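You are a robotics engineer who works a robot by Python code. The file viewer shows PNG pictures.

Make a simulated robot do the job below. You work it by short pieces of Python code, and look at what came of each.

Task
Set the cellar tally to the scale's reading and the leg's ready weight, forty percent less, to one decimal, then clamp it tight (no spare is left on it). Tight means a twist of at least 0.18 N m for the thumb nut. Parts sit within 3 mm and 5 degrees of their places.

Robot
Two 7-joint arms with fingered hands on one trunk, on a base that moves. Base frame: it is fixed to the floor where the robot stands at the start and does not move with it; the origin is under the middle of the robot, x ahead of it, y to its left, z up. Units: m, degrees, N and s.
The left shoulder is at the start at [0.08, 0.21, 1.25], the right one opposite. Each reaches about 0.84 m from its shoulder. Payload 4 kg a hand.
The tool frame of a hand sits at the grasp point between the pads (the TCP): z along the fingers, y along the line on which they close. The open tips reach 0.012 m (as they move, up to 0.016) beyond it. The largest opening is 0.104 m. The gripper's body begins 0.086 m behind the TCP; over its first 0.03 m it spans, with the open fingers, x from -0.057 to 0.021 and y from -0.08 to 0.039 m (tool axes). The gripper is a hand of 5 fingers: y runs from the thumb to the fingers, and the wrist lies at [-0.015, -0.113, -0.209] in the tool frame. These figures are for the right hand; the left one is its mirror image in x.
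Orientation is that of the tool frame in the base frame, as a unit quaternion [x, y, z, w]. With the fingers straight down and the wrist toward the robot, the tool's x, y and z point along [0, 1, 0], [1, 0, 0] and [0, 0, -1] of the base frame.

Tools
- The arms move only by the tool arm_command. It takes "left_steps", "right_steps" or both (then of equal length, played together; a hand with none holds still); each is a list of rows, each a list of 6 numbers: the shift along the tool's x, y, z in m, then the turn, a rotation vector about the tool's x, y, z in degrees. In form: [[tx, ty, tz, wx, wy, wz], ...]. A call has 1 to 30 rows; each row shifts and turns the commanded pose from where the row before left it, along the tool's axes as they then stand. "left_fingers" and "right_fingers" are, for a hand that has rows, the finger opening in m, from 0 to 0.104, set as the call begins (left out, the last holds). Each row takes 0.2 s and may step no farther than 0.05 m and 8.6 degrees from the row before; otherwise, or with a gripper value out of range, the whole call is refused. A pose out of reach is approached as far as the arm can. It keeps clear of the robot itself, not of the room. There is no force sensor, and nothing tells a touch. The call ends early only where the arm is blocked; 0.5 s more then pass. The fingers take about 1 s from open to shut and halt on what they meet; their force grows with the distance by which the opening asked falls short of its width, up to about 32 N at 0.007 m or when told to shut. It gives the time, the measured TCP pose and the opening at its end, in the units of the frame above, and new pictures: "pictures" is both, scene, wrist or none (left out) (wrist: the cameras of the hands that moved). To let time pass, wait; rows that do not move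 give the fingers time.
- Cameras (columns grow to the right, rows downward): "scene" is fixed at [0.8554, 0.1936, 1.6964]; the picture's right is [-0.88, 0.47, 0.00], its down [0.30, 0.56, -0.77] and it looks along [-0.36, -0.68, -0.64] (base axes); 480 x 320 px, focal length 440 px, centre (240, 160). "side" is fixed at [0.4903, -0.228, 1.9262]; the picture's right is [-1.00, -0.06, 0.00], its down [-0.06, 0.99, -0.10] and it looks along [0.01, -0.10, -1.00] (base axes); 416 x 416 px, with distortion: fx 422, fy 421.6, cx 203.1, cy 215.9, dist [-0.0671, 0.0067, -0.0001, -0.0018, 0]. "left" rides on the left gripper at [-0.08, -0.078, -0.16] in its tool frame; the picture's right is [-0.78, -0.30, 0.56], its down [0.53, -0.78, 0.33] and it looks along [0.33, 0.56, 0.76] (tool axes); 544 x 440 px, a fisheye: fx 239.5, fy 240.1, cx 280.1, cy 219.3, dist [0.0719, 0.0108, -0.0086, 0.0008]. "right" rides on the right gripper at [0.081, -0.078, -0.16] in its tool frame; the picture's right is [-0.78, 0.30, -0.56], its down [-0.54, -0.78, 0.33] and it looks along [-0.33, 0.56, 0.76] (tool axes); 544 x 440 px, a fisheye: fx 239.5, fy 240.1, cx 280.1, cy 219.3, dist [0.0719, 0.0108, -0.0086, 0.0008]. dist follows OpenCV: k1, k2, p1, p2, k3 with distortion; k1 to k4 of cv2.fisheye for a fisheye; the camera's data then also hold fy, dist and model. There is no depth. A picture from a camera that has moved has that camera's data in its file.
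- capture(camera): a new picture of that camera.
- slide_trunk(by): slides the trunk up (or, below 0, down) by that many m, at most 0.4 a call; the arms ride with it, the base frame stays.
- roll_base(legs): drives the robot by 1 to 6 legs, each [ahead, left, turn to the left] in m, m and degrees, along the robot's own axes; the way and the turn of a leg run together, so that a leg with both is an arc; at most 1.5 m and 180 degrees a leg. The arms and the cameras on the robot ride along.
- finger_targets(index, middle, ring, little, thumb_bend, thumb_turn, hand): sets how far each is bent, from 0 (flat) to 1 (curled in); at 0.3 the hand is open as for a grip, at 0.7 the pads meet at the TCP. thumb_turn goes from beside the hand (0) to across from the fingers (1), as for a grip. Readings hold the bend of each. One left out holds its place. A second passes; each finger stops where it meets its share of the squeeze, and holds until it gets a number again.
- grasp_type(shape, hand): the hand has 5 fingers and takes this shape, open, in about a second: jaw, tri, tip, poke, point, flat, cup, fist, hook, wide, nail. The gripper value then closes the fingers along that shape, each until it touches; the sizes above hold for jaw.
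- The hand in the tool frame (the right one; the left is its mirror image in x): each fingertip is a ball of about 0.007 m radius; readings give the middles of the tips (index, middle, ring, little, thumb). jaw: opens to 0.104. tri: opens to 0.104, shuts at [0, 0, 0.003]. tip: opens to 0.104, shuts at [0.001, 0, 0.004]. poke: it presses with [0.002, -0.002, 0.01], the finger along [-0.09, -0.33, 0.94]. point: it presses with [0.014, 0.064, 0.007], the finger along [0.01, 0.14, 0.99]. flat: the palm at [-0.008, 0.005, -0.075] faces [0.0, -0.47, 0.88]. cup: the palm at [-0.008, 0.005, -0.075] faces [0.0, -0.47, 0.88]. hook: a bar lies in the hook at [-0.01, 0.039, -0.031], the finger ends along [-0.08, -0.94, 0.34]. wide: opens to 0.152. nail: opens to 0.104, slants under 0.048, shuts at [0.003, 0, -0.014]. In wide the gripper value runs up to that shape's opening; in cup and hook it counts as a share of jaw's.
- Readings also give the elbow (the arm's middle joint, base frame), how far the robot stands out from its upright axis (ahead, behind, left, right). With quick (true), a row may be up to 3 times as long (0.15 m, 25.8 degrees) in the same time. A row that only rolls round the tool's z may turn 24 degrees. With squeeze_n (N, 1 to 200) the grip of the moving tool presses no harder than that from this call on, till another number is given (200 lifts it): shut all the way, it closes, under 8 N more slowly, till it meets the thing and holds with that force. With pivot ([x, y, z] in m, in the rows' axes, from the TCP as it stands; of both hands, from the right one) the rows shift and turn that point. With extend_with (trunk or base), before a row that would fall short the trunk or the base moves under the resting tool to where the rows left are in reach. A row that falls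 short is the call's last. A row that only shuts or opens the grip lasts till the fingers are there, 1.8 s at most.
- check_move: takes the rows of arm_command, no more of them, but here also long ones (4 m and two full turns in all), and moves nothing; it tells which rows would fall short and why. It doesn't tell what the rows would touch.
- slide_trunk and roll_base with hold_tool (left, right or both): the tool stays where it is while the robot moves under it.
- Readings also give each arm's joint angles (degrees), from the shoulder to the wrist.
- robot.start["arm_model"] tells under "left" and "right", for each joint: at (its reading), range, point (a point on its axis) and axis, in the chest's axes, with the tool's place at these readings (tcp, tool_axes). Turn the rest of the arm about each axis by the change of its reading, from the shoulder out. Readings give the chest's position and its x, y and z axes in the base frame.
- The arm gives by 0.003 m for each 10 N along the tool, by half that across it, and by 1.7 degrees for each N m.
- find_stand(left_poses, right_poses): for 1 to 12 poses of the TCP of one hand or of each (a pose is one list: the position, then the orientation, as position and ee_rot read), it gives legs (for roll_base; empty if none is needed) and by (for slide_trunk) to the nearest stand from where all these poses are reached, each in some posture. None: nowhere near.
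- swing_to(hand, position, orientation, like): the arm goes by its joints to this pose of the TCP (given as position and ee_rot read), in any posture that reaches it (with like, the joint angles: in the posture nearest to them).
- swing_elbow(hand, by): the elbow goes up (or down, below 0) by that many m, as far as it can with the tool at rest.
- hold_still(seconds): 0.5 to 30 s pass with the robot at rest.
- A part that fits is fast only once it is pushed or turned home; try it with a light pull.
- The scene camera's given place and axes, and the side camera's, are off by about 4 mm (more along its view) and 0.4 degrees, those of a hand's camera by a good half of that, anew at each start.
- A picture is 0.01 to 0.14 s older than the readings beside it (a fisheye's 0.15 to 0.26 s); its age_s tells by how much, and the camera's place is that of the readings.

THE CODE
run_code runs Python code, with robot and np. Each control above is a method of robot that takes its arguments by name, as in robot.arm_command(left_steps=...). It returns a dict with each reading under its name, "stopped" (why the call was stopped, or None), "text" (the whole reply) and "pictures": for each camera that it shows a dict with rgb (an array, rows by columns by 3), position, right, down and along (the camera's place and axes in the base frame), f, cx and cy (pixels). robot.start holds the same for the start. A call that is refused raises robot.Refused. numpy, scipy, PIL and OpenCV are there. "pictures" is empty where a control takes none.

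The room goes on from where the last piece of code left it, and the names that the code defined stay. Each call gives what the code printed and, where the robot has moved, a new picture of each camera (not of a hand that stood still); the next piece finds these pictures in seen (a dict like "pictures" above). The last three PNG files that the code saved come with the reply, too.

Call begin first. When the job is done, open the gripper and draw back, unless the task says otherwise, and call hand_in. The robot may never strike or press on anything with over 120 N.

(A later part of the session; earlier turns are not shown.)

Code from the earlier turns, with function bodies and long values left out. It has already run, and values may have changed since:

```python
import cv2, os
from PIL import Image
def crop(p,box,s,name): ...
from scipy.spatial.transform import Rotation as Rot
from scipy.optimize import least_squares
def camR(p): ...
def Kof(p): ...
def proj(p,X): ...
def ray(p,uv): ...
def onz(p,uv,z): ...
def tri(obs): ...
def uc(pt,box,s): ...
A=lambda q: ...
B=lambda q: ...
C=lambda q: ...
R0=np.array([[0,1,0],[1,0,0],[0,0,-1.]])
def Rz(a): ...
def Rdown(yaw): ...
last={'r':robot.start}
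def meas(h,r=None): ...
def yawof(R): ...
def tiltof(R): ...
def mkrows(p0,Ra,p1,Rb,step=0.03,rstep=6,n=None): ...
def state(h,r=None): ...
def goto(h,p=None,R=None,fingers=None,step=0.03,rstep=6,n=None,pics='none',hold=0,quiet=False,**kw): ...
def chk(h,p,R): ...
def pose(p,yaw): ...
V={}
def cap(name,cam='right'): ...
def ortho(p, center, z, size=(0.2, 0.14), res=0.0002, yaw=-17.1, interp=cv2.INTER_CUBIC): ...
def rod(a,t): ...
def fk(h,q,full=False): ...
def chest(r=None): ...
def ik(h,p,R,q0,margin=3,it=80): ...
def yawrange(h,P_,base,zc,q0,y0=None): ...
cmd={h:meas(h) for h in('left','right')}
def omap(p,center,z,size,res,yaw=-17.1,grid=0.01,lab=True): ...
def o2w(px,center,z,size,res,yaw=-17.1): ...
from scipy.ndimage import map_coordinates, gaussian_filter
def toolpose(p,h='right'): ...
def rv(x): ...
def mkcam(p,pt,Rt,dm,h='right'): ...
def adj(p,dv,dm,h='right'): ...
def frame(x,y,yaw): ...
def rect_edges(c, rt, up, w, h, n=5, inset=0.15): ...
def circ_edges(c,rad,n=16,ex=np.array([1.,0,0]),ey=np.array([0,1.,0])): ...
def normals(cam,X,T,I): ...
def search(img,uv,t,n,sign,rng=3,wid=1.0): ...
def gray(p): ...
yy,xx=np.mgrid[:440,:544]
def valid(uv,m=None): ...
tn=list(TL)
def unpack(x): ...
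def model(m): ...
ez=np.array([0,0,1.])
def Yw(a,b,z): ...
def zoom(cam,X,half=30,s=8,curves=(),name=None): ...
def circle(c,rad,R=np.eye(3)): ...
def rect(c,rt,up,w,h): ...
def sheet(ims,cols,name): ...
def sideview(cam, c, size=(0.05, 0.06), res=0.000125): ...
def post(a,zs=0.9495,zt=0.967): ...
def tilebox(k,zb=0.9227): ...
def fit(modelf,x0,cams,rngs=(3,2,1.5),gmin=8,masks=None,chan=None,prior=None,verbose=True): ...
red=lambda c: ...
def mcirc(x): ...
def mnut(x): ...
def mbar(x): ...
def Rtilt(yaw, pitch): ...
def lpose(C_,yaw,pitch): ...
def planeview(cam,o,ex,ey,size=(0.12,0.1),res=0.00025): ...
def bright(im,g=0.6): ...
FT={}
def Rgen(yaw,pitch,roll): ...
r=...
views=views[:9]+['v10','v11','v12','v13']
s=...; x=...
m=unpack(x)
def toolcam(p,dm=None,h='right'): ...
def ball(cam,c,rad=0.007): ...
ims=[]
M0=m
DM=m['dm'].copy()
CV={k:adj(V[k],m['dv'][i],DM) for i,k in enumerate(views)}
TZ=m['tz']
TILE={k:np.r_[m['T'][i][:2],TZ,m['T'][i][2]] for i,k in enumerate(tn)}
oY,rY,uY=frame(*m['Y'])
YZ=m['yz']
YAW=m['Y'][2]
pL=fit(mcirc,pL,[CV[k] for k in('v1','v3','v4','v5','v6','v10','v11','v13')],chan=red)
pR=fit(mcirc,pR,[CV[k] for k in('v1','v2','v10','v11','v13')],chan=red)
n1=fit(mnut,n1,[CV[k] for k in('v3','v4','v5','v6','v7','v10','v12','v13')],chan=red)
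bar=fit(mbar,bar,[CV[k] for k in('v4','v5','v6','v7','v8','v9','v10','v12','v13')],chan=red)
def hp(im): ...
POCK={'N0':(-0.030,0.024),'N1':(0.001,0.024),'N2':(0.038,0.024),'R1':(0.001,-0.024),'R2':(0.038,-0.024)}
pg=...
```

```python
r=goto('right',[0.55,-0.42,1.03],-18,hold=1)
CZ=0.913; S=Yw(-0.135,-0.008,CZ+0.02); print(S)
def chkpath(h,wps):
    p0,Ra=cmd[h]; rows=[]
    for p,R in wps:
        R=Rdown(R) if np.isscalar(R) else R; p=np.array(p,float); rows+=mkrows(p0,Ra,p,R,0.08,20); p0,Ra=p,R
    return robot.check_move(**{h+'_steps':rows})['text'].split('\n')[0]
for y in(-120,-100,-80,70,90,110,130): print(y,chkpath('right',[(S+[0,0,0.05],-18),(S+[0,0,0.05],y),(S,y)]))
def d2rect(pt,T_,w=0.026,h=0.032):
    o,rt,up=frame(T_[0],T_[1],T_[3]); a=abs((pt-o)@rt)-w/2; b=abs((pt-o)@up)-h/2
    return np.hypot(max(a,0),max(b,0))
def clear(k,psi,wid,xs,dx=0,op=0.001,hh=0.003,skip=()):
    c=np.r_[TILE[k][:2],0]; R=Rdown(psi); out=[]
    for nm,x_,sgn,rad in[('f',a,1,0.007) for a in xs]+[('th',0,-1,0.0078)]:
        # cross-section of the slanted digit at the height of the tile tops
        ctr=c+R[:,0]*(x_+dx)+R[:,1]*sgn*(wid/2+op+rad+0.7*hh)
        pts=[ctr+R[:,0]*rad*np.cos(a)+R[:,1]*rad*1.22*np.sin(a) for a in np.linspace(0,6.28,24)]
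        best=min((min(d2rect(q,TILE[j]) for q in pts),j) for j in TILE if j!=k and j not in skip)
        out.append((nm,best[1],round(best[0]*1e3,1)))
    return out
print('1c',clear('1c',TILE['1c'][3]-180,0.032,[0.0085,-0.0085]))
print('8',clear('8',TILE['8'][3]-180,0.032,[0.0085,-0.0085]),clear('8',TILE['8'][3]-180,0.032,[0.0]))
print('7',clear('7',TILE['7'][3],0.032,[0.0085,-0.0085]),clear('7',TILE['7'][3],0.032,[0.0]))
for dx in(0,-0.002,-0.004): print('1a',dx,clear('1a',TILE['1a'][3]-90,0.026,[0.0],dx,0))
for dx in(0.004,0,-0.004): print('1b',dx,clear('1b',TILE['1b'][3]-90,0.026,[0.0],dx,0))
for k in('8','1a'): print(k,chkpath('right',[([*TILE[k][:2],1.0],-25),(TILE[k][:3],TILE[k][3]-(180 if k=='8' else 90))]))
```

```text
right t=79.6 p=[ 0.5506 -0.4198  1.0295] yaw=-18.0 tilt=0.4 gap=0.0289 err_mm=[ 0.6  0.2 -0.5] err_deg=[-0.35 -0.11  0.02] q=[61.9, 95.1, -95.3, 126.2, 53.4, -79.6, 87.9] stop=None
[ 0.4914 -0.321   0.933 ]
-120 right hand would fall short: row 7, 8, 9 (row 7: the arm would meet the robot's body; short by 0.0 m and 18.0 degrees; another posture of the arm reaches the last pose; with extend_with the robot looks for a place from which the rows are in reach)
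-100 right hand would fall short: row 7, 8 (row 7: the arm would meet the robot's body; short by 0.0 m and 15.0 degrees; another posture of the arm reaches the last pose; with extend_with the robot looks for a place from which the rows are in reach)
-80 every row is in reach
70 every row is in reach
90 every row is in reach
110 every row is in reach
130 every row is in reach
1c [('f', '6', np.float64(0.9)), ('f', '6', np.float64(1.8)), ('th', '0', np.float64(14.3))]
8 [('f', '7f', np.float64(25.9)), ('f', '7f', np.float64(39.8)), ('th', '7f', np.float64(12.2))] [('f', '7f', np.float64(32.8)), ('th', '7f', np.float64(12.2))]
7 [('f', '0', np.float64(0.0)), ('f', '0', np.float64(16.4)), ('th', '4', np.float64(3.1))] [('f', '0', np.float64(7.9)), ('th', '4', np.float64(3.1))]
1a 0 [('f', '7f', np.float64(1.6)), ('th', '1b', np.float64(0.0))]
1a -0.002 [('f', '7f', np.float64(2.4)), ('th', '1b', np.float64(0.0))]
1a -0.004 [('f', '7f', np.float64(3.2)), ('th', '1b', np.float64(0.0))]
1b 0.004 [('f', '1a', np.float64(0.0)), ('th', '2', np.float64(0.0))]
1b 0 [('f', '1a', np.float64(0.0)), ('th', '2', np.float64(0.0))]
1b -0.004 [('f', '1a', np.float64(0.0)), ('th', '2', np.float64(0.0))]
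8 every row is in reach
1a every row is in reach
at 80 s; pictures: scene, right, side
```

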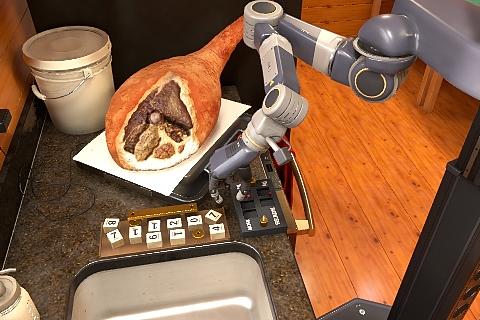

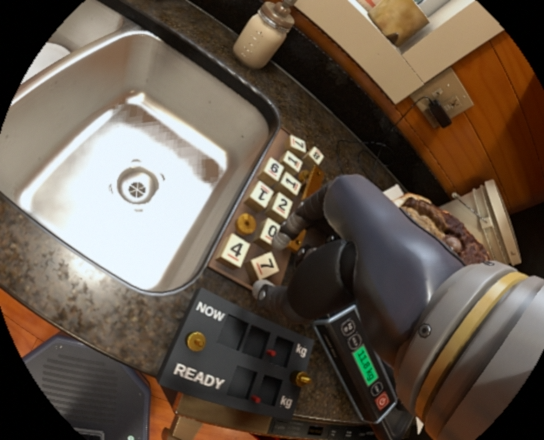

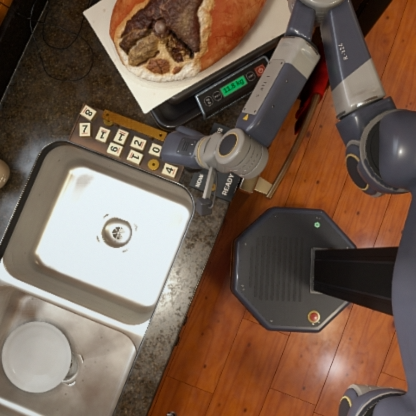

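```python
base_mask=np.zeros((440,544),np.uint8)
cv2.fillPoly(base_mask,[np.array([(322,185),(338,170),(375,172),(470,250),(544,260),(544,440),(405,440),(385,365),(345,315),(300,335),(283,300),(298,255),(300,225)])],1)
base_mask[np.hypot(xx-280,yy-219)>280]=1; base_mask[:4]=1;base_mask[-4:]=1;base_mask[:,:4]=1;base_mask[:,-4:]=1
def handmask(p,F):
    mk=base_mask.copy(); tc=toolcam(p)
    for i,f in enumerate(F):
        f=np.array(f)
        if i<4 and f[2]<-0.03: continue
        ch=[f,f+[0,0.007,-0.012],f+[0.002,0.014,-0.038]] if i<4 else [f,f+[0,-0.015,-0.019],f+[0,-0.02,-0.057]]
        rad=[0.0085,0.009,0.0105] if i<4 else [0.0092,0.0105,0.012]
        for j in range(2):
            q=np.vstack([proj(tc,ball(tc,ch[j],rad[j])),proj(tc,ball(tc,ch[j+1],rad[j+1]))])
            cv2.fillConvexPoly(mk,cv2.convexHull(np.round(q).astype(np.int32)),1)
    return mk
def boxpts(c,R,w,h,t):  # c = centre of top face, R columns = right, up, +z
    return np.vstack([rect(c,R[:,0],R[:,1],w,h),rect(c-R[:,2]*t,R[:,0],R[:,1],w,h)])
def Ryaw(yaw): o,rt,up=frame(0,0,yaw); return np.c_[rt,up,ez]
def addmask(mk,cam,X,grow=2):
    a=np.zeros_like(mk); cv2.fillConvexPoly(a,cv2.convexHull(np.round(proj(cam,X)).astype(np.int32)),1)
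    return mk|cv2.dilate(a,np.ones((2*grow+1,2*grow+1),np.uint8))
INP={}   # pocket -> tile
HELD=[None]; HELDPTS=[None]; BARON=[False]; BAROFF=[False]
def barpts():
    return boxpts(np.array(bar[:3]),Ryaw(bar[3]),0.0225,0.1603,0.005)
def statics(cam,mk,skip=()):
    E=[];sg=[];wt=[];ok=[]
    mkb=mk if BAROFF[0] else addmask(mk,cam,barpts())
    mk2=mkb
    for k,T_ in TILE.items():
        if k==HELD[0]: continue
        mk2=addmask(mk2,cam,boxpts(T_[:3],Ryaw(T_[3]),0.026,0.032,0.02 if T_[2]<0.947 else 0.015))
        if k in skip: continue
        o,rt,up=frame(T_[0],T_[1],T_[3]); e=rect_edges(o+ez*T_[2],rt,up,M0['tw'],M0['th']); E+=e; sg+=[1]*20; wt+=[0.3]*20
        ok+=list(valid(proj(cam,[a[0] for a in e]),mkb))
    for a in(-0.068,0.068): mk2=addmask(mk2,cam,np.vstack([circle(Yw(a,0,YZ),0.009),circle(Yw(a,0,0.951),0.009),circle(Yw(a,0,0.967),0.003)]))
    for b in(0.018,-0.036): mk2=addmask(mk2,cam,np.vstack([circle(Yw(0.0196,b,YZ),0.0035),circle(Yw(0.0196,b,0.947),0.0035)]),1)
    for k,(a,b) in POCK.items():
        if k in INP: continue
        e=rect_edges(Yw(a,b,YZ),rY,uY,M0['pw'],M0['ph'],7); E+=e; sg+=[-1]*28; wt+=[0.45]*28; ok+=list(valid(proj(cam,[a[0] for a in e]),mk2))
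    e=rect_edges(Yw(0,0,YZ),rY,uY,M0['yw'],M0['yh'],12,0.05); E+=e; sg+=[0]*48; wt+=[0.6]*48; ok+=list(valid(proj(cam,[a[0] for a in e]),mk2))
    return [np.array([e[i] for e in E]) for i in range(3)]+[np.array(sg),np.array(wt),np.array(ok)]
NS=[0]
def snap(skip=(),quiet=False,navg=2):
    ps=[robot.capture(camera='right')['pictures']['right'] for _ in range(navg)]; p=dict(ps[-1]); p['rgb']=np.round(np.mean([q['rgb'] for q in ps],0)).astype(np.uint8)
    mk0=handmask(p,last['r']['right_fingertips']); mk=mk0
    if HELDPTS[0] is not None: mk=addmask(mk,toolcam(p),HELDPTS[0],3)
    dv=np.zeros(6); g0=gray(p)
    for rng in(3.5,2,1.5):
        cam=adj(p,dv,DM); X,T,I,sg,wt,ok=statics(cam,mk,skip); ok&=np.linalg.norm(X-cam['position'],axis=1)<0.4
        uv,t,n=normals(cam,X,T,I); q,g=search(g0,uv,t,n,sg,rng); ok&=g>np.where(wt==0.3,20,4)
        f=lambda d:np.r_[((proj(adj(p,d,DM),X[ok])-q[ok])*n[ok]).sum(1)/wt[ok] if ok.any() else [],d/np.array([0.0007]*3+[np.radians(0.1)]*3)]
        s=least_squares(f,dv,loss='soft_l1',x_scale=[1e-3]*3+[2e-3]*3); dv=s.x
    cam=adj(p,dv,DM); pt,Rt=toolpose(p); pt=pt+dv[:3]; Rt=rv(dv[3:])@Rt
    cam['tool']=(pt,Rt); cam['mask']=mk0; cam['F']=np.array(last['r']['right_fingertips']); NS[0]+=1; V[f's{NS[0]}']=cam
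    if not quiet: print(f"s{NS[0]} n={ok.sum()} med={np.median(np.abs(s.fun)):.2f} vis-cmd mm={np.round((pt-cmd['right'][0])*1e3,2)} deg={np.round(np.degrees(Rot.from_matrix(Rt@cmd['right'][1].T).as_rotvec()),2)} dv={np.round(dv[:3]*1e3,1)}")
    return cam
def fit_tile(cam,k,freez=False,init=None,rngs=(4,2,1.5)):
    T_=TILE[k] if init is None else np.array(init,float)
    def mod(x):
        o,rt,up=frame(x[0],x[1],x[3]); e=rect_edges(o+ez*x[2],rt,up,M0['tw'],M0['th'],9,0.1); return e,[1]*len(e)
    return fit(mod,T_,[cam],rngs,15,[cam['mask']],prior=lambda x:np.array([(x[2]-T_[2])/(0.01 if freez else 0.00002)]))
def show(cam,X,curves=(),half=60,s=8,name='a.png',g=0.75):
    im=bright(zoom(cam,X,half,s,curves)[0],g)
    if name: im.save(name)
    return im
def tilecurves(T_,col='red'):
    o,rt,up=frame(T_[0],T_[1],T_[3]); return [(rect(o+ez*T_[2],rt,up,0.026,0.032),col)]
r=robot.grasp_type(shape='tri',hand='right'); last['r']=r
k='1c'; psi=TILE[k][3]-180
r=goto('right',[*TILE[k][:2],0.985],psi,fingers=0.034,hold=2)
r=goto('right',[*TILE[k][:2],0.962],psi,step=0.01,hold=3); print(r['right_fingertips'])
cam=snap(); T_=fit_tile(cam,k); print(T_-TILE[k])
show(cam,TILE[k][:3],tilecurves(T_))
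```

```text
right t=82.4 p=[ 0.6653 -0.4503  0.9872] yaw=-20.9 tilt=0.1 gap=0.0327 err_mm=[-0.2 -0.1  2.2] err_deg=[-0.06  0.09  0.21] q=[53.1, 88.6, -100.0, 99.4, 50.3, -69.0, 77.7] stop=None
right t=83.7 p=[ 0.6647 -0.4499  0.9618] yaw=-20.9 tilt=0.1 gap=0.0335 err_mm=[-0.8  0.3 -0.2] err_deg=[-0.06  0.09  0.21] q=[52.8, 85.5, -102.4, 98.3, 46.5, -67.5, 78.8] stop=None
[[0.0094, 0.0234, 0.0037], [-0.0089, 0.0234, 0.0038], [-0.0251, -0.0074, -0.0561], [-0.0372, -0.008, -0.062], [-0.0004, -0.0238, 0.0025]]
s1 n=110 med=0.36 vis-cmd mm=[0.12 0.76 0.93] deg=[0.03 0.1  0.2 ] dv=[ 0.8 -0.5  0.2]
n 30 med px 0.073 out 0 [  0.6655  -0.4501   0.9423 158.9194]
[ 0.0001  0.     -0.     -0.0017]
at 84 s; pictures: scene, right, side, a.png
```

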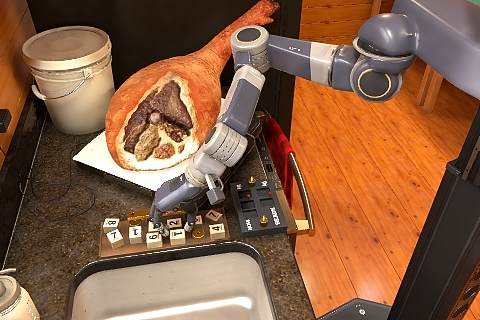

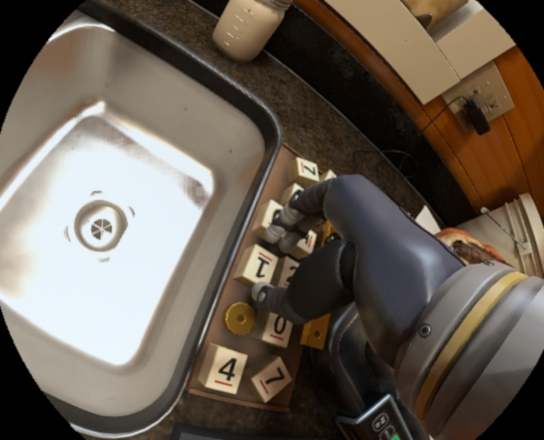

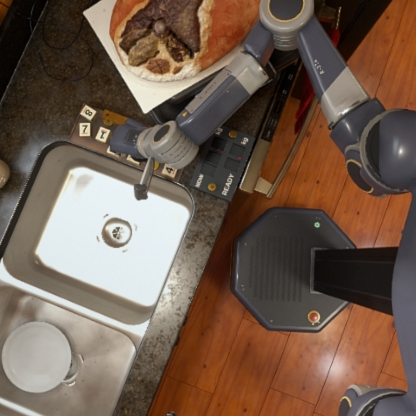

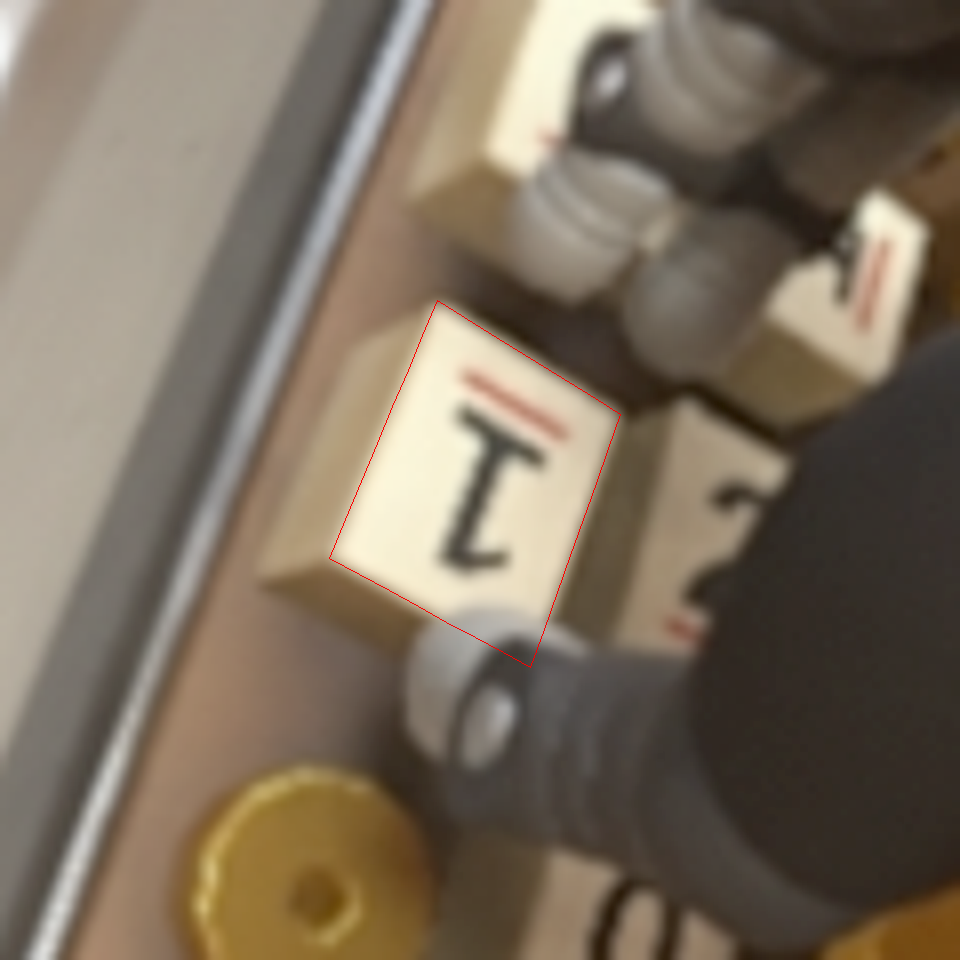

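```python
def off(cam): return cam['tool'][0]-cmd['right'][0], cam['tool'][1]@cmd['right'][1].T
def goabs(cam_off,p,R,**kw):
    d,dR=cam_off; R=Rdown(R) if np.isscalar(R) else R
    return goto('right',np.array(p)-d,dR.T@R,**kw)
O=off(cam); R=Rdown(psi)
r=goabs(O,np.r_[TILE[k][:2],0.962]-R[:,1]*0.0007,psi,fingers=0.037,hold=4)
r=goabs(O,np.r_[TILE[k][:2],0.9465]-R[:,1]*0.0007,psi,step=0.005,hold=2)
cam=snap(); O=off(cam)
r=goabs(O,np.r_[TILE[k][:2],0.9420]-R[:,1]*0.0007,psi,step=0.003,hold=2); print(r['right_fingertips'])
cam=snap(); show(cam,TILE[k][:3],tilecurves(TILE[k])+tilecurves(TILE['6']),name='a.png')
r=goto('right',fingers=0.0,squeeze_n=8,hold=5); print(r['right_fingertips'],r['right_bend'])
cam=snap(skip=(k,)); show(cam,TILE[k][:3],tilecurves(TILE[k])+tilecurves(TILE['6']),name='b.png')
```

```text
right t=84.8 p=[ 0.6645 -0.449   0.9615] yaw=-20.9 tilt=0.1 gap=0.0363 err_mm=[-0.2  1.7  0.4] err_deg=[-0.03  0.19  0.41] q=[52.9, 85.2, -102.5, 98.5, 46.2, -67.5, 79.0] stop=None
right t=86.1 p=[ 0.6649 -0.4503  0.9457] yaw=-20.9 tilt=0.1 gap=0.0363 err_mm=[0.2 0.4 0.1] err_deg=[-0.03  0.19  0.41] q=[52.6, 83.4, -104.6, 97.5, 43.6, -66.0, 80.2] stop=None
s2 n=102 med=0.64 vis-cmd mm=[-0.44  1.14  0.62] deg=[-0.01  0.05  0.42] dv=[0.4 1.2 0.1]
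right t=87.1 p=[ 0.664  -0.4505  0.9435] yaw=-21.4 tilt=0.6 gap=0.0368 err_mm=[-1.2  0.6  2.1] err_deg=[-0.42 -0.36  0.06] q=[52.4, 83.0, -104.8, 97.3, 42.7, -66.2, 80.9] stop=None
[[0.0087, 0.0251, 0.0042], [-0.0091, 0.0243, 0.0031], [-0.0251, -0.0074, -0.0561], [-0.0372, -0.008, -0.062], [-0.0001, -0.0263, 0.0034]]
s3 n=103 med=0.63 vis-cmd mm=[-0.25  1.04  3.08] deg=[-0.26 -0.35  0.15] dv=[-0.8  0.2 -0.8]
right t=88.9 p=[ 0.664  -0.4508  0.9435] yaw=-21.4 tilt=0.6 gap=0.0277 err_mm=[-1.2  0.3  2.1] err_deg=[-0.48 -0.27  0.06] q=[52.5, 83.0, -104.8, 97.3, 42.7, -66.2, 80.9] stop=None
[[0.0089, 0.0202, 0.0036], [-0.0092, 0.021, 0.0034], [-0.0243, -0.0066, -0.0648], [-0.0362, -0.0073, -0.0691], [0.0003, -0.022, 0.0034]] [0.59, 0.6, 1.0, 1.0, 0.6, 1.0]
s4 n=85 med=0.60 vis-cmd mm=[-0.09  0.83  3.12] deg=[-0.31 -0.32  0.11] dv=[-0.6  0.3 -0.8]
at 89 s; pictures: scene, right, side, a.png, b.png
```

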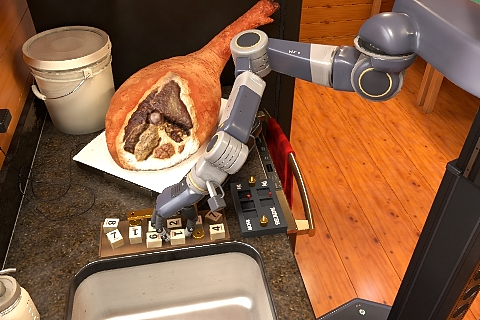

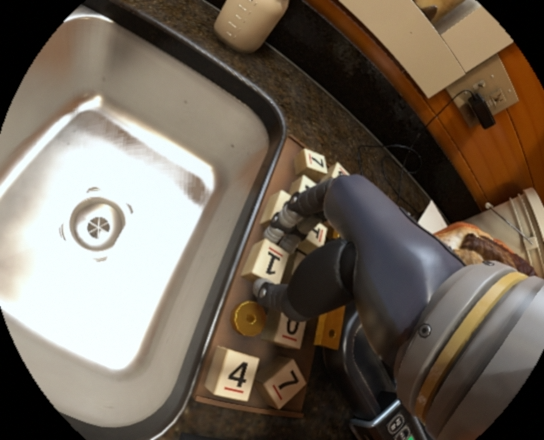

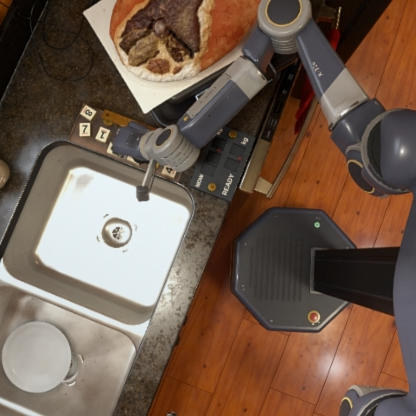

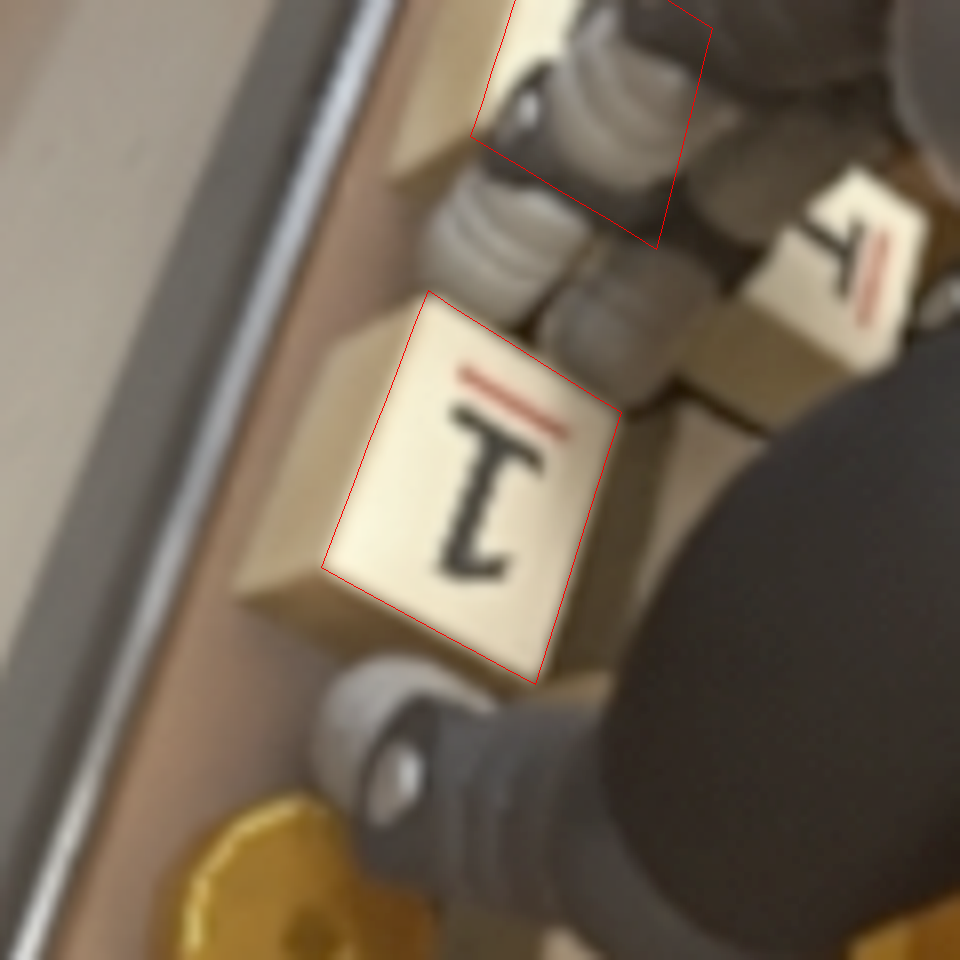

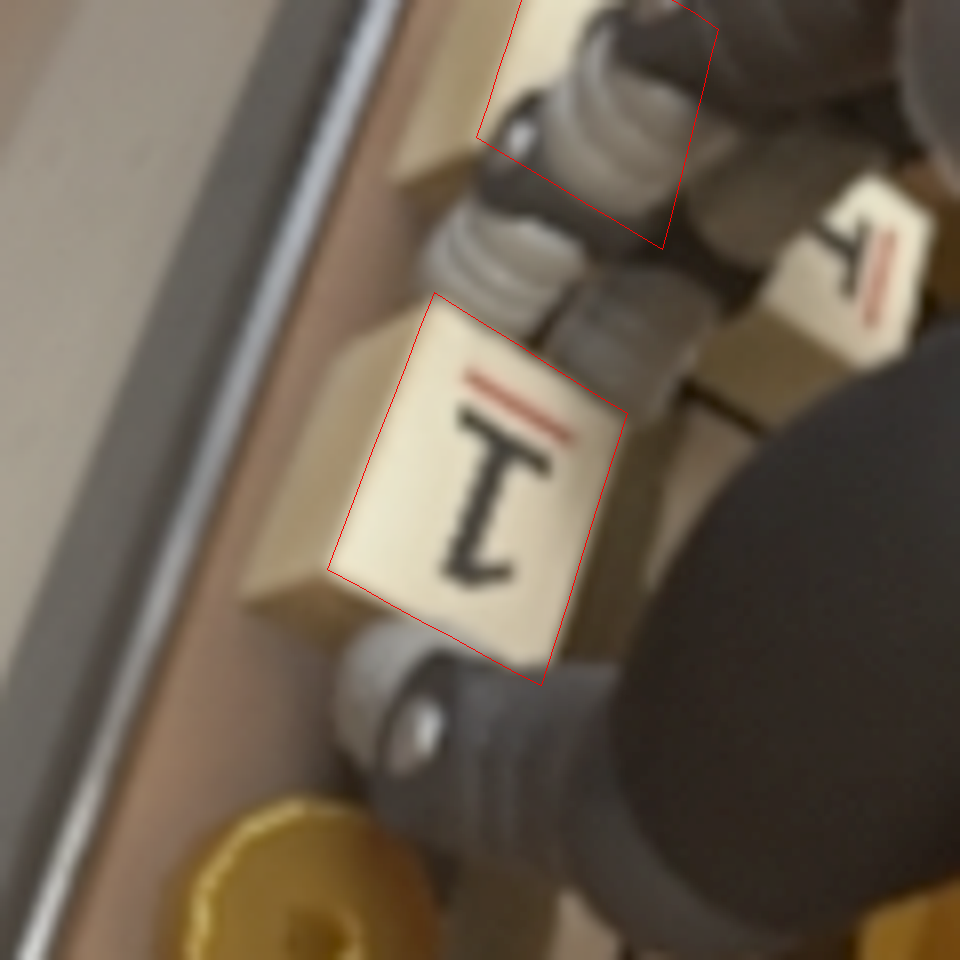

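```python
r=goto('right',fingers=0.036,hold=5); print(r['right_fingertips'])
cam=snap(); print(fit_tile(cam,k)-TILE[k])
p0=cmd['right'][0].copy()
for dz in(0.025,0.021,0.017,0.015,0.013,0.012,0.011):
    r=goto('right',p0+[0,0,dz],step=0.005,hold=3,quiet=True); print(dz,r['right_joint angles'],end=' '); cam=snap()
```

```text
right t=91.0 p=[ 0.6638 -0.4505  0.9434] yaw=-21.4 tilt=0.6 gap=0.0342 err_mm=[-1.4  0.6  2. ] err_deg=[-0.42 -0.36  0.06] q=[52.4, 83.0, -104.8, 97.3, 42.6, -66.2, 81.0] stop=None
[[0.0088, 0.0246, 0.0046], [-0.0089, 0.0255, 0.0041], [-0.0241, -0.008, -0.0628], [-0.0367, -0.0083, -0.0693], [-0.0006, -0.025, 0.0031]]
s5 n=96 med=0.37 vis-cmd mm=[-0.32  1.16  3.08] deg=[-0.25 -0.3   0.09] dv=[-0.7  0.2 -0.8]
n 28 med px 0.081 out 0 [  0.6654  -0.4501   0.9423 159.2182]
[-0.0001  0.      0.      0.2971]
0.025 [52.8, 86.3, -102.2, 98.7, 47.2, -68.0, 79.4] s6 n=112 med=0.37 vis-cmd mm=[-0.69  1.06  1.13] deg=[-0.01  0.2   0.09] dv=[-0.5 -0.3 -0.4]
0.021 [52.7, 85.7, -102.7, 98.4, 46.5, -67.6, 79.6] s7 n=106 med=0.40 vis-cmd mm=[-0.18  1.02  0.3 ] deg=[0.02 0.21 0.08] dv=[-0.2 -0.5 -0.2]
0.017 [52.7, 85.2, -103.0, 98.1, 45.9, -67.3, 79.6] s8 n=105 med=0.36 vis-cmd mm=[0.07 0.26 0.46] deg=[-0.01  0.21  0.08] dv=[ 1.  -0.2  1.4]
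0.015 [52.8, 85.0, -103.2, 98.1, 45.7, -67.2, 79.7] s9 n=104 med=0.35 vis-cmd mm=[-0.31 -0.04  0.91] deg=[-0.07  0.2   0.09] dv=[1.1 0.7 0.3]
0.013 [52.7, 84.8, -103.3, 98.0, 45.4, -67.1, 79.8] s10 n=104 med=0.35 vis-cmd mm=[-0.1   0.54  1.33] deg=[-0.03  0.2   0.07] dv=[ 1.3  0.7 -0.5]
0.012 [52.7, 84.6, -103.4, 97.9, 45.2, -67.1, 79.9] s11 n=103 med=0.35 vis-cmd mm=[-0.19  0.79  1.14] deg=[0.01 0.16 0.1 ] dv=[-0.5  0.3  0.7]
0.011 [52.6, 84.4, -103.5, 97.9, 45.0, -67.1, 80.0] s12 n=103 med=0.35 vis-cmd mm=[-0.32  0.97  0.88] deg=[-0.04  0.17  0.09] dv=[ 0.1 -0.5  0.5]
at 98 s; pictures: scene, right, side
```

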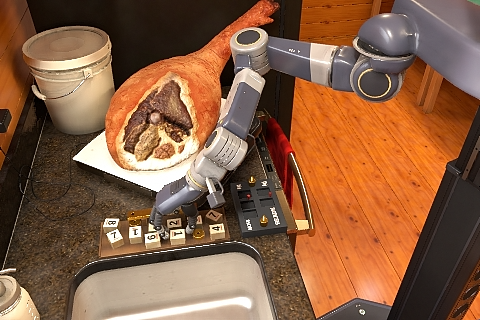

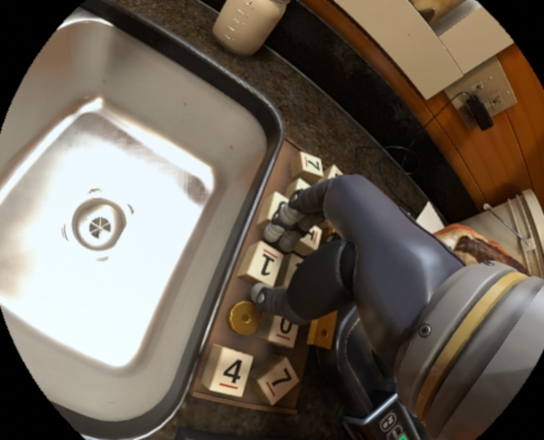

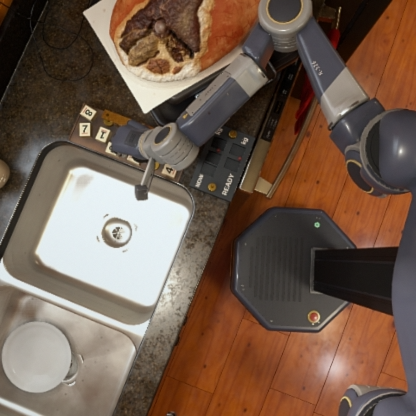

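```python
O=(np.array([-0.0002,0.0007,0.0009]),rv(np.radians([0,0.19,0.09])))
r=goabs(O,np.r_[TILE[k][:2],0.955],psi,fingers=0.040,hold=3,quiet=True)
r=goto('right',fingers=0.0335,hold=4); print(r['right_fingertips'])
for z in(0.948,0.946,0.9445,0.943,0.9415):
    r=goabs(O,np.r_[TILE[k][:2],z],psi,step=0.004,hold=3,quiet=True); print(z,r['right_finger_gap'],end=' '); cam=snap()
    if np.degrees(Rot.from_matrix(cam['tool'][1]@cmd['right'][1].T).as_rotvec())[1]<-0.15: break
print(r['right_fingertips'])
show(cam,TILE[k][:3],tilecurves(TILE[k])+tilecurves(TILE['6']),name='a.png',half=80,s=6)
crop(robot.capture(camera='scene')['pictures']['scene'],(130,180,230,260),9,'b.png')
```

```text
right t=100.4 p=[ 0.6647 -0.4504  0.9531] yaw=-21.3 tilt=0.2 gap=0.0338 err_mm=[-1.   0.5 -1. ] err_deg=[-0.13  0.38 -0.18] q=[52.5, 84.5, -103.3, 97.8, 45.2, -67.1, 79.8] stop=None
[[0.0088, 0.0242, 0.004], [-0.0092, 0.0251, 0.0023], [-0.0257, -0.0064, -0.0554], [-0.0375, -0.0075, -0.062], [-0.0001, -0.0236, 0.0029]]
0.948 0.0338 s13 n=103 med=0.64 vis-cmd mm=[-0.55  1.02  1.08] deg=[ 0.06  0.39 -0.26] dv=[-0.7  0.1  0.1]
0.946 0.0338 s14 n=101 med=0.37 vis-cmd mm=[-0.22  0.55  1.1 ] deg=[ 0.09  0.31 -0.23] dv=[ 0.6  0.1 -0.8]
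0.9445 0.0329 s15 n=93 med=0.35 vis-cmd mm=[-0.19  1.15  1.74] deg=[-0.12  0.19 -0.21] dv=[ 0.5  0.4 -0.7]
0.943 0.0333 s16 n=97 med=0.37 vis-cmd mm=[-0.21  0.85  2.76] deg=[-0.12 -0.27  0.25] dv=[0.4 0.  0.7]
[[0.0088, 0.0242, 0.004], [-0.0091, 0.0243, 0.0037], [-0.0257, -0.0064, -0.0554], [-0.0375, -0.0075, -0.062], [-0.0001, -0.0236, 0.0029]]
at 105 s; pictures: scene, right, side, a.png, b.png
```

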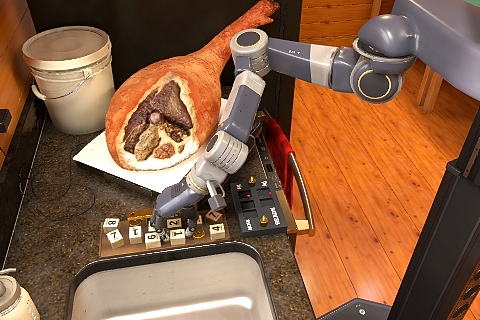

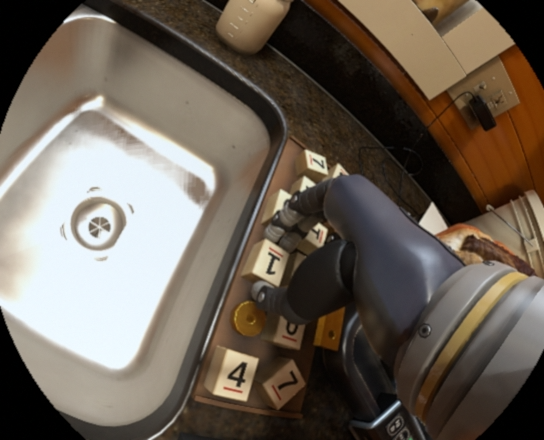

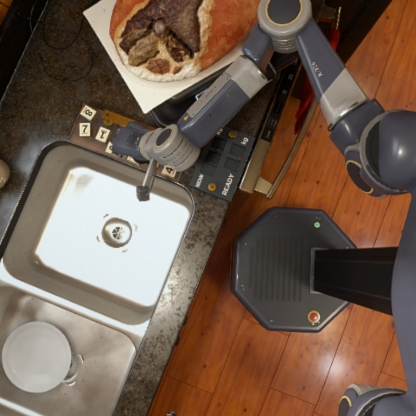

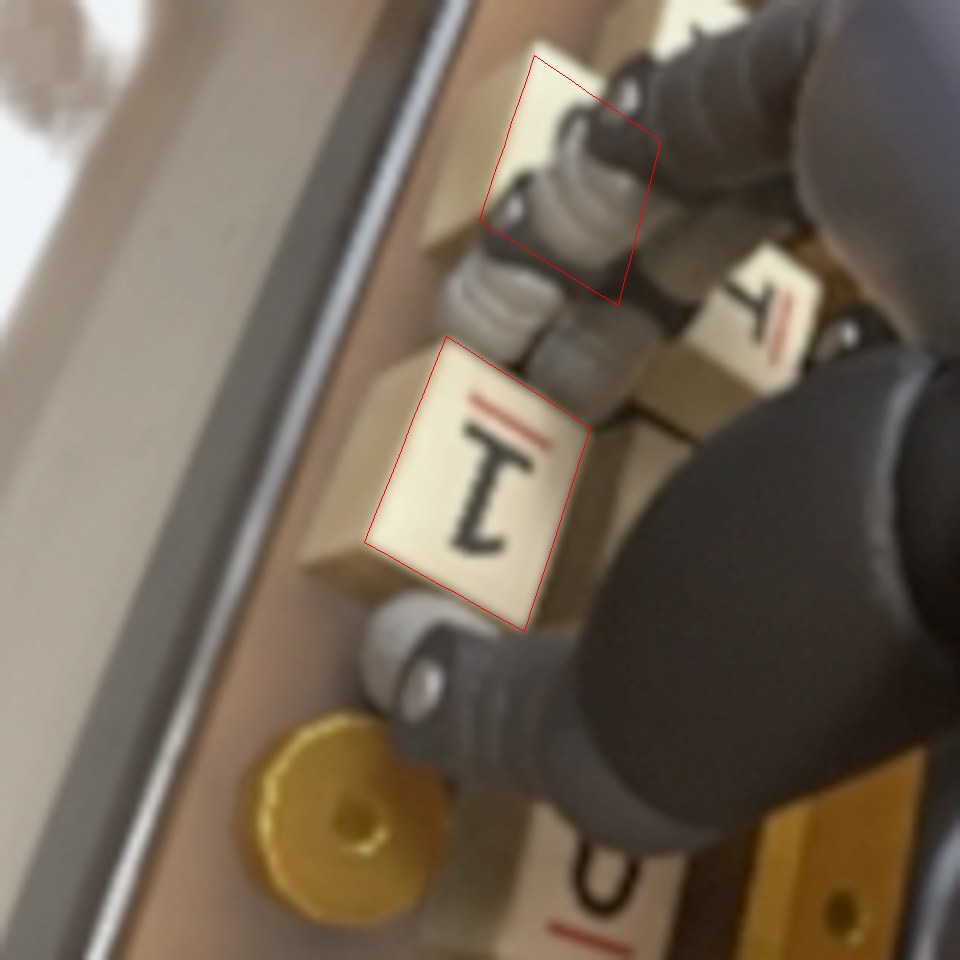

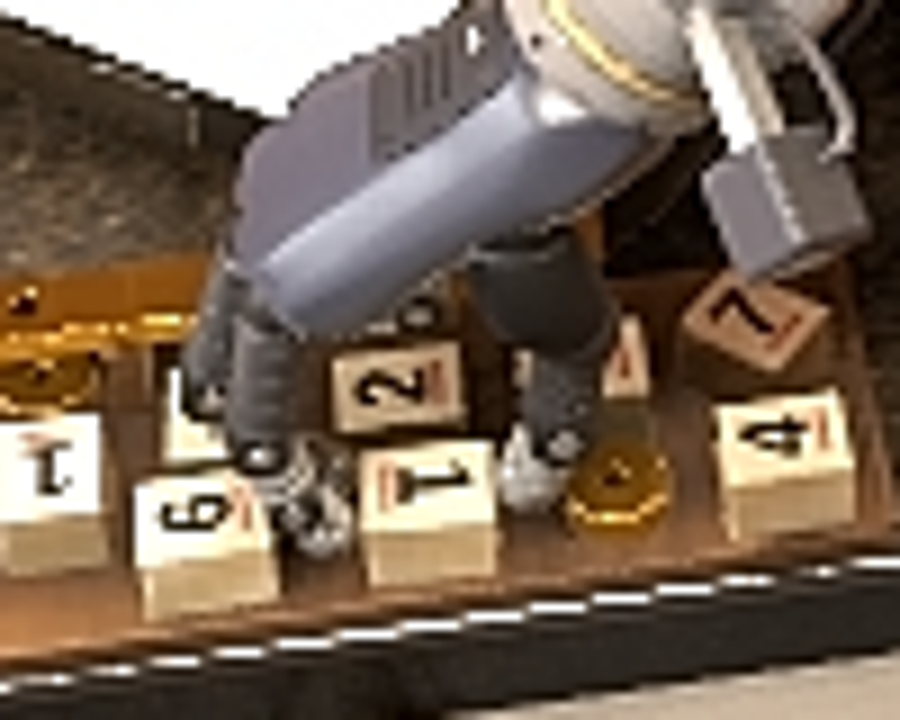

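```python
r=goabs(O,np.r_[TILE[k][:2],0.96],psi,step=0.005,hold=1,quiet=True)
r=goto('right',[0.66,-0.52,1.0],-18,hold=3)
cam=snap()
for j in TILE:
    try: T_=fit_tile(cam,j,rngs=(3,2,1.5)); print(j,np.round((T_-TILE[j])*[1e3,1e3,1e3,1],2))
    except Exception as e: print(j,'no')
allc=sum([tilecurves(TILE[j]) for j in TILE],[])
sheet([show(V[s],TILE['6'][:3],allc,half=45,s=6,name=None) for s in('s12','s3','s4','s16')],2,'a.png')
```

```text
right t=107.4 p=[ 0.659  -0.5208  1.001 ] yaw=-17.8 tilt=0.2 gap=0.0332 err_mm=[-1.  -0.8  1. ] err_deg=[-0.16  0.03  0.18] q=[64.8, 91.2, -99.7, 98.8, 56.3, -59.9, 63.6] stop=None
s17 n=205 med=0.36 vis-cmd mm=[-1.59  0.21  1.05] deg=[-0.12 -0.    0.2 ] dv=[-0.9  0.3  0.2]
n 37 med px 0.091 out 0 [  0.7904  -0.5109   0.9423 -85.0816]
7f [-0.05 -0.13  0.    0.04]
n 37 med px 0.104 out 0 [  0.7861  -0.5529   0.9423 150.7606]
8 [-0.1   0.07  0.   -0.18]
n 37 med px 0.093 out 0 [ 0.7463 -0.5006  0.9423 71.9332]
1a [0.08 0.04 0.   0.04]
n 37 med px 0.082 out 0 [ 0.7021 -0.4978  0.9423 69.424 ]
1b [ 0.11  0.02  0.   -0.03]
n 37 med px 0.02 out 0 [  0.718   -0.467    0.9423 -14.5102]
6 [ 3.16 -0.81  0.    3.36]
n 37 med px 0.01 out 0 [  0.6653  -0.4502   0.9423 158.7361]
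1c [-0.21  0.   -0.   -0.19]
n 37 med px 0.026 out 0 [  0.6594  -0.4838   0.9423 -17.9661]
2 [ 0.03 -0.01 -0.   -0.17]
n 37 med px 0.096 out 0 [  0.6148  -0.4691   0.9423 -17.9146]
0 [ 0.1  -0.01 -0.   -0.08]
n 37 med px 0.102 out 0 [  0.5806  -0.4222   0.9423 -17.8887]
4 [ 0.07 -0.03 -0.   -0.04]
n 37 med px 0.101 out 0 [  0.5696  -0.4624   0.9423 -59.2587]
7 [-0.    0.01 -0.   -0.15]
at 107 s; pictures: scene, right, side, a.png
```

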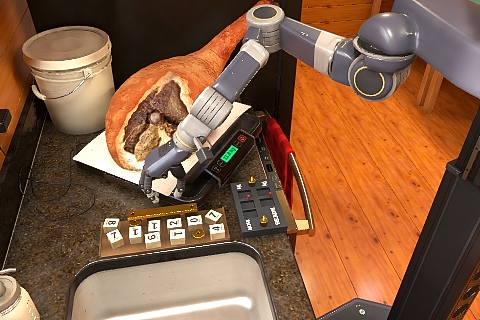

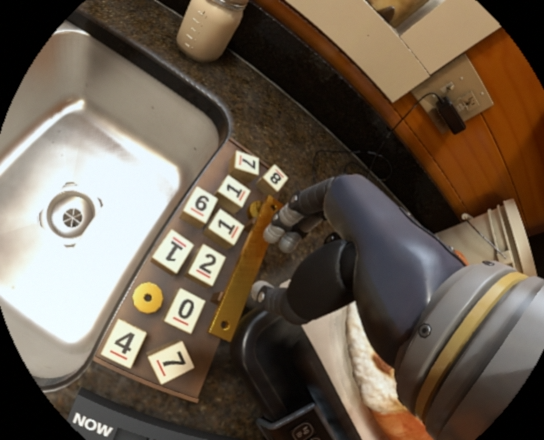

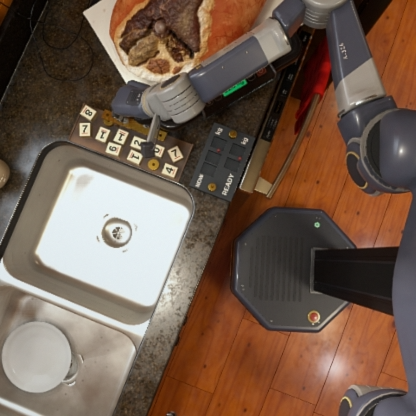

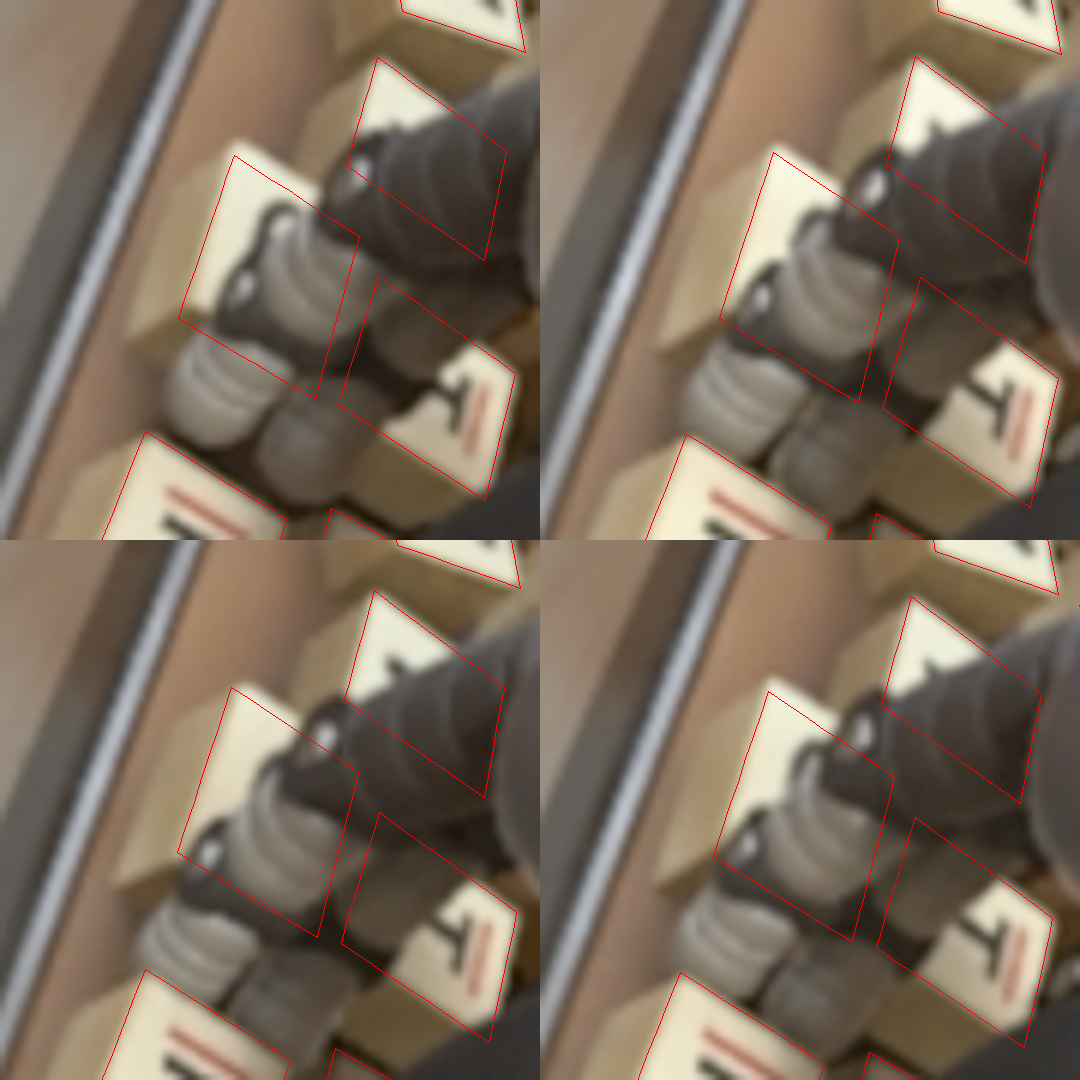

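```python
TILE['6']=fit_tile(cam,'6',verbose=False) if False else fit_tile(cam,'6'); TILE['1c']=fit_tile(cam,'1c')
r=robot.grasp_type(shape='tip',hand='right'); last['r']=r
def dtilt(cam): return np.degrees(Rot.from_matrix(cam['tool'][1]@cmd['right'][1].T).as_rotvec())
def approach(c,psi,zg,opening,zh=0.016,skip=(),zup=None):
    c=np.array(c[:2]); zup=zg+0.045 if zup is None else zup
    goto('right',[*c,zup],psi,fingers=opening,hold=2,quiet=True)
    goto('right',[*c,zg+zh],psi,step=0.01,hold=3,quiet=True)
    cam=snap(skip); O=off(cam); t0=dtilt(cam)
    for z in(zg+0.005,zg):
        r=goabs(O,[*c,z],psi,step=0.004,hold=3,quiet=True); cam=snap(skip)
    print('tool',cam['tool'][0],'want',np.r_[c,zg],'tilt change',np.round(dtilt(cam)-t0,2),'gap',r['right_finger_gap'])
    return cam
k='1c'; psi=TILE[k][3]-180
cam=approach(TILE[k],psi,0.9412,0.036)
show(cam,TILE[k][:3],tilecurves(TILE[k])+tilecurves(TILE['6']),name='a.png')
```

```text
n 37 med px 0.02 out 0 [  0.718   -0.467    0.9423 -14.4869]
n 37 med px 0.01 out 0 [  0.6653  -0.4502   0.9423 158.7361]
s18 n=115 med=0.34 vis-cmd mm=[-1.49  1.32 -0.03] deg=[-0.    0.11  0.11] dv=[ 0.  -0.  -0.6]
s19 n=109 med=0.35 vis-cmd mm=[-0.55  1.56 -0.62] deg=[0.02 0.18 0.23] dv=[ 0.2  1.2 -1.9]
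s20 n=108 med=0.34 vis-cmd mm=[-0.43  1.55 -0.25] deg=[0.05 0.14 0.22] dv=[ 0.4  0.9 -1.2]
tool [ 0.6663 -0.4499  0.941 ] want [ 0.6653 -0.4502  0.9412] tilt change [0.05 0.03 0.11] gap 0.0379
at 114 s; pictures: scene, right, side, a.png
```

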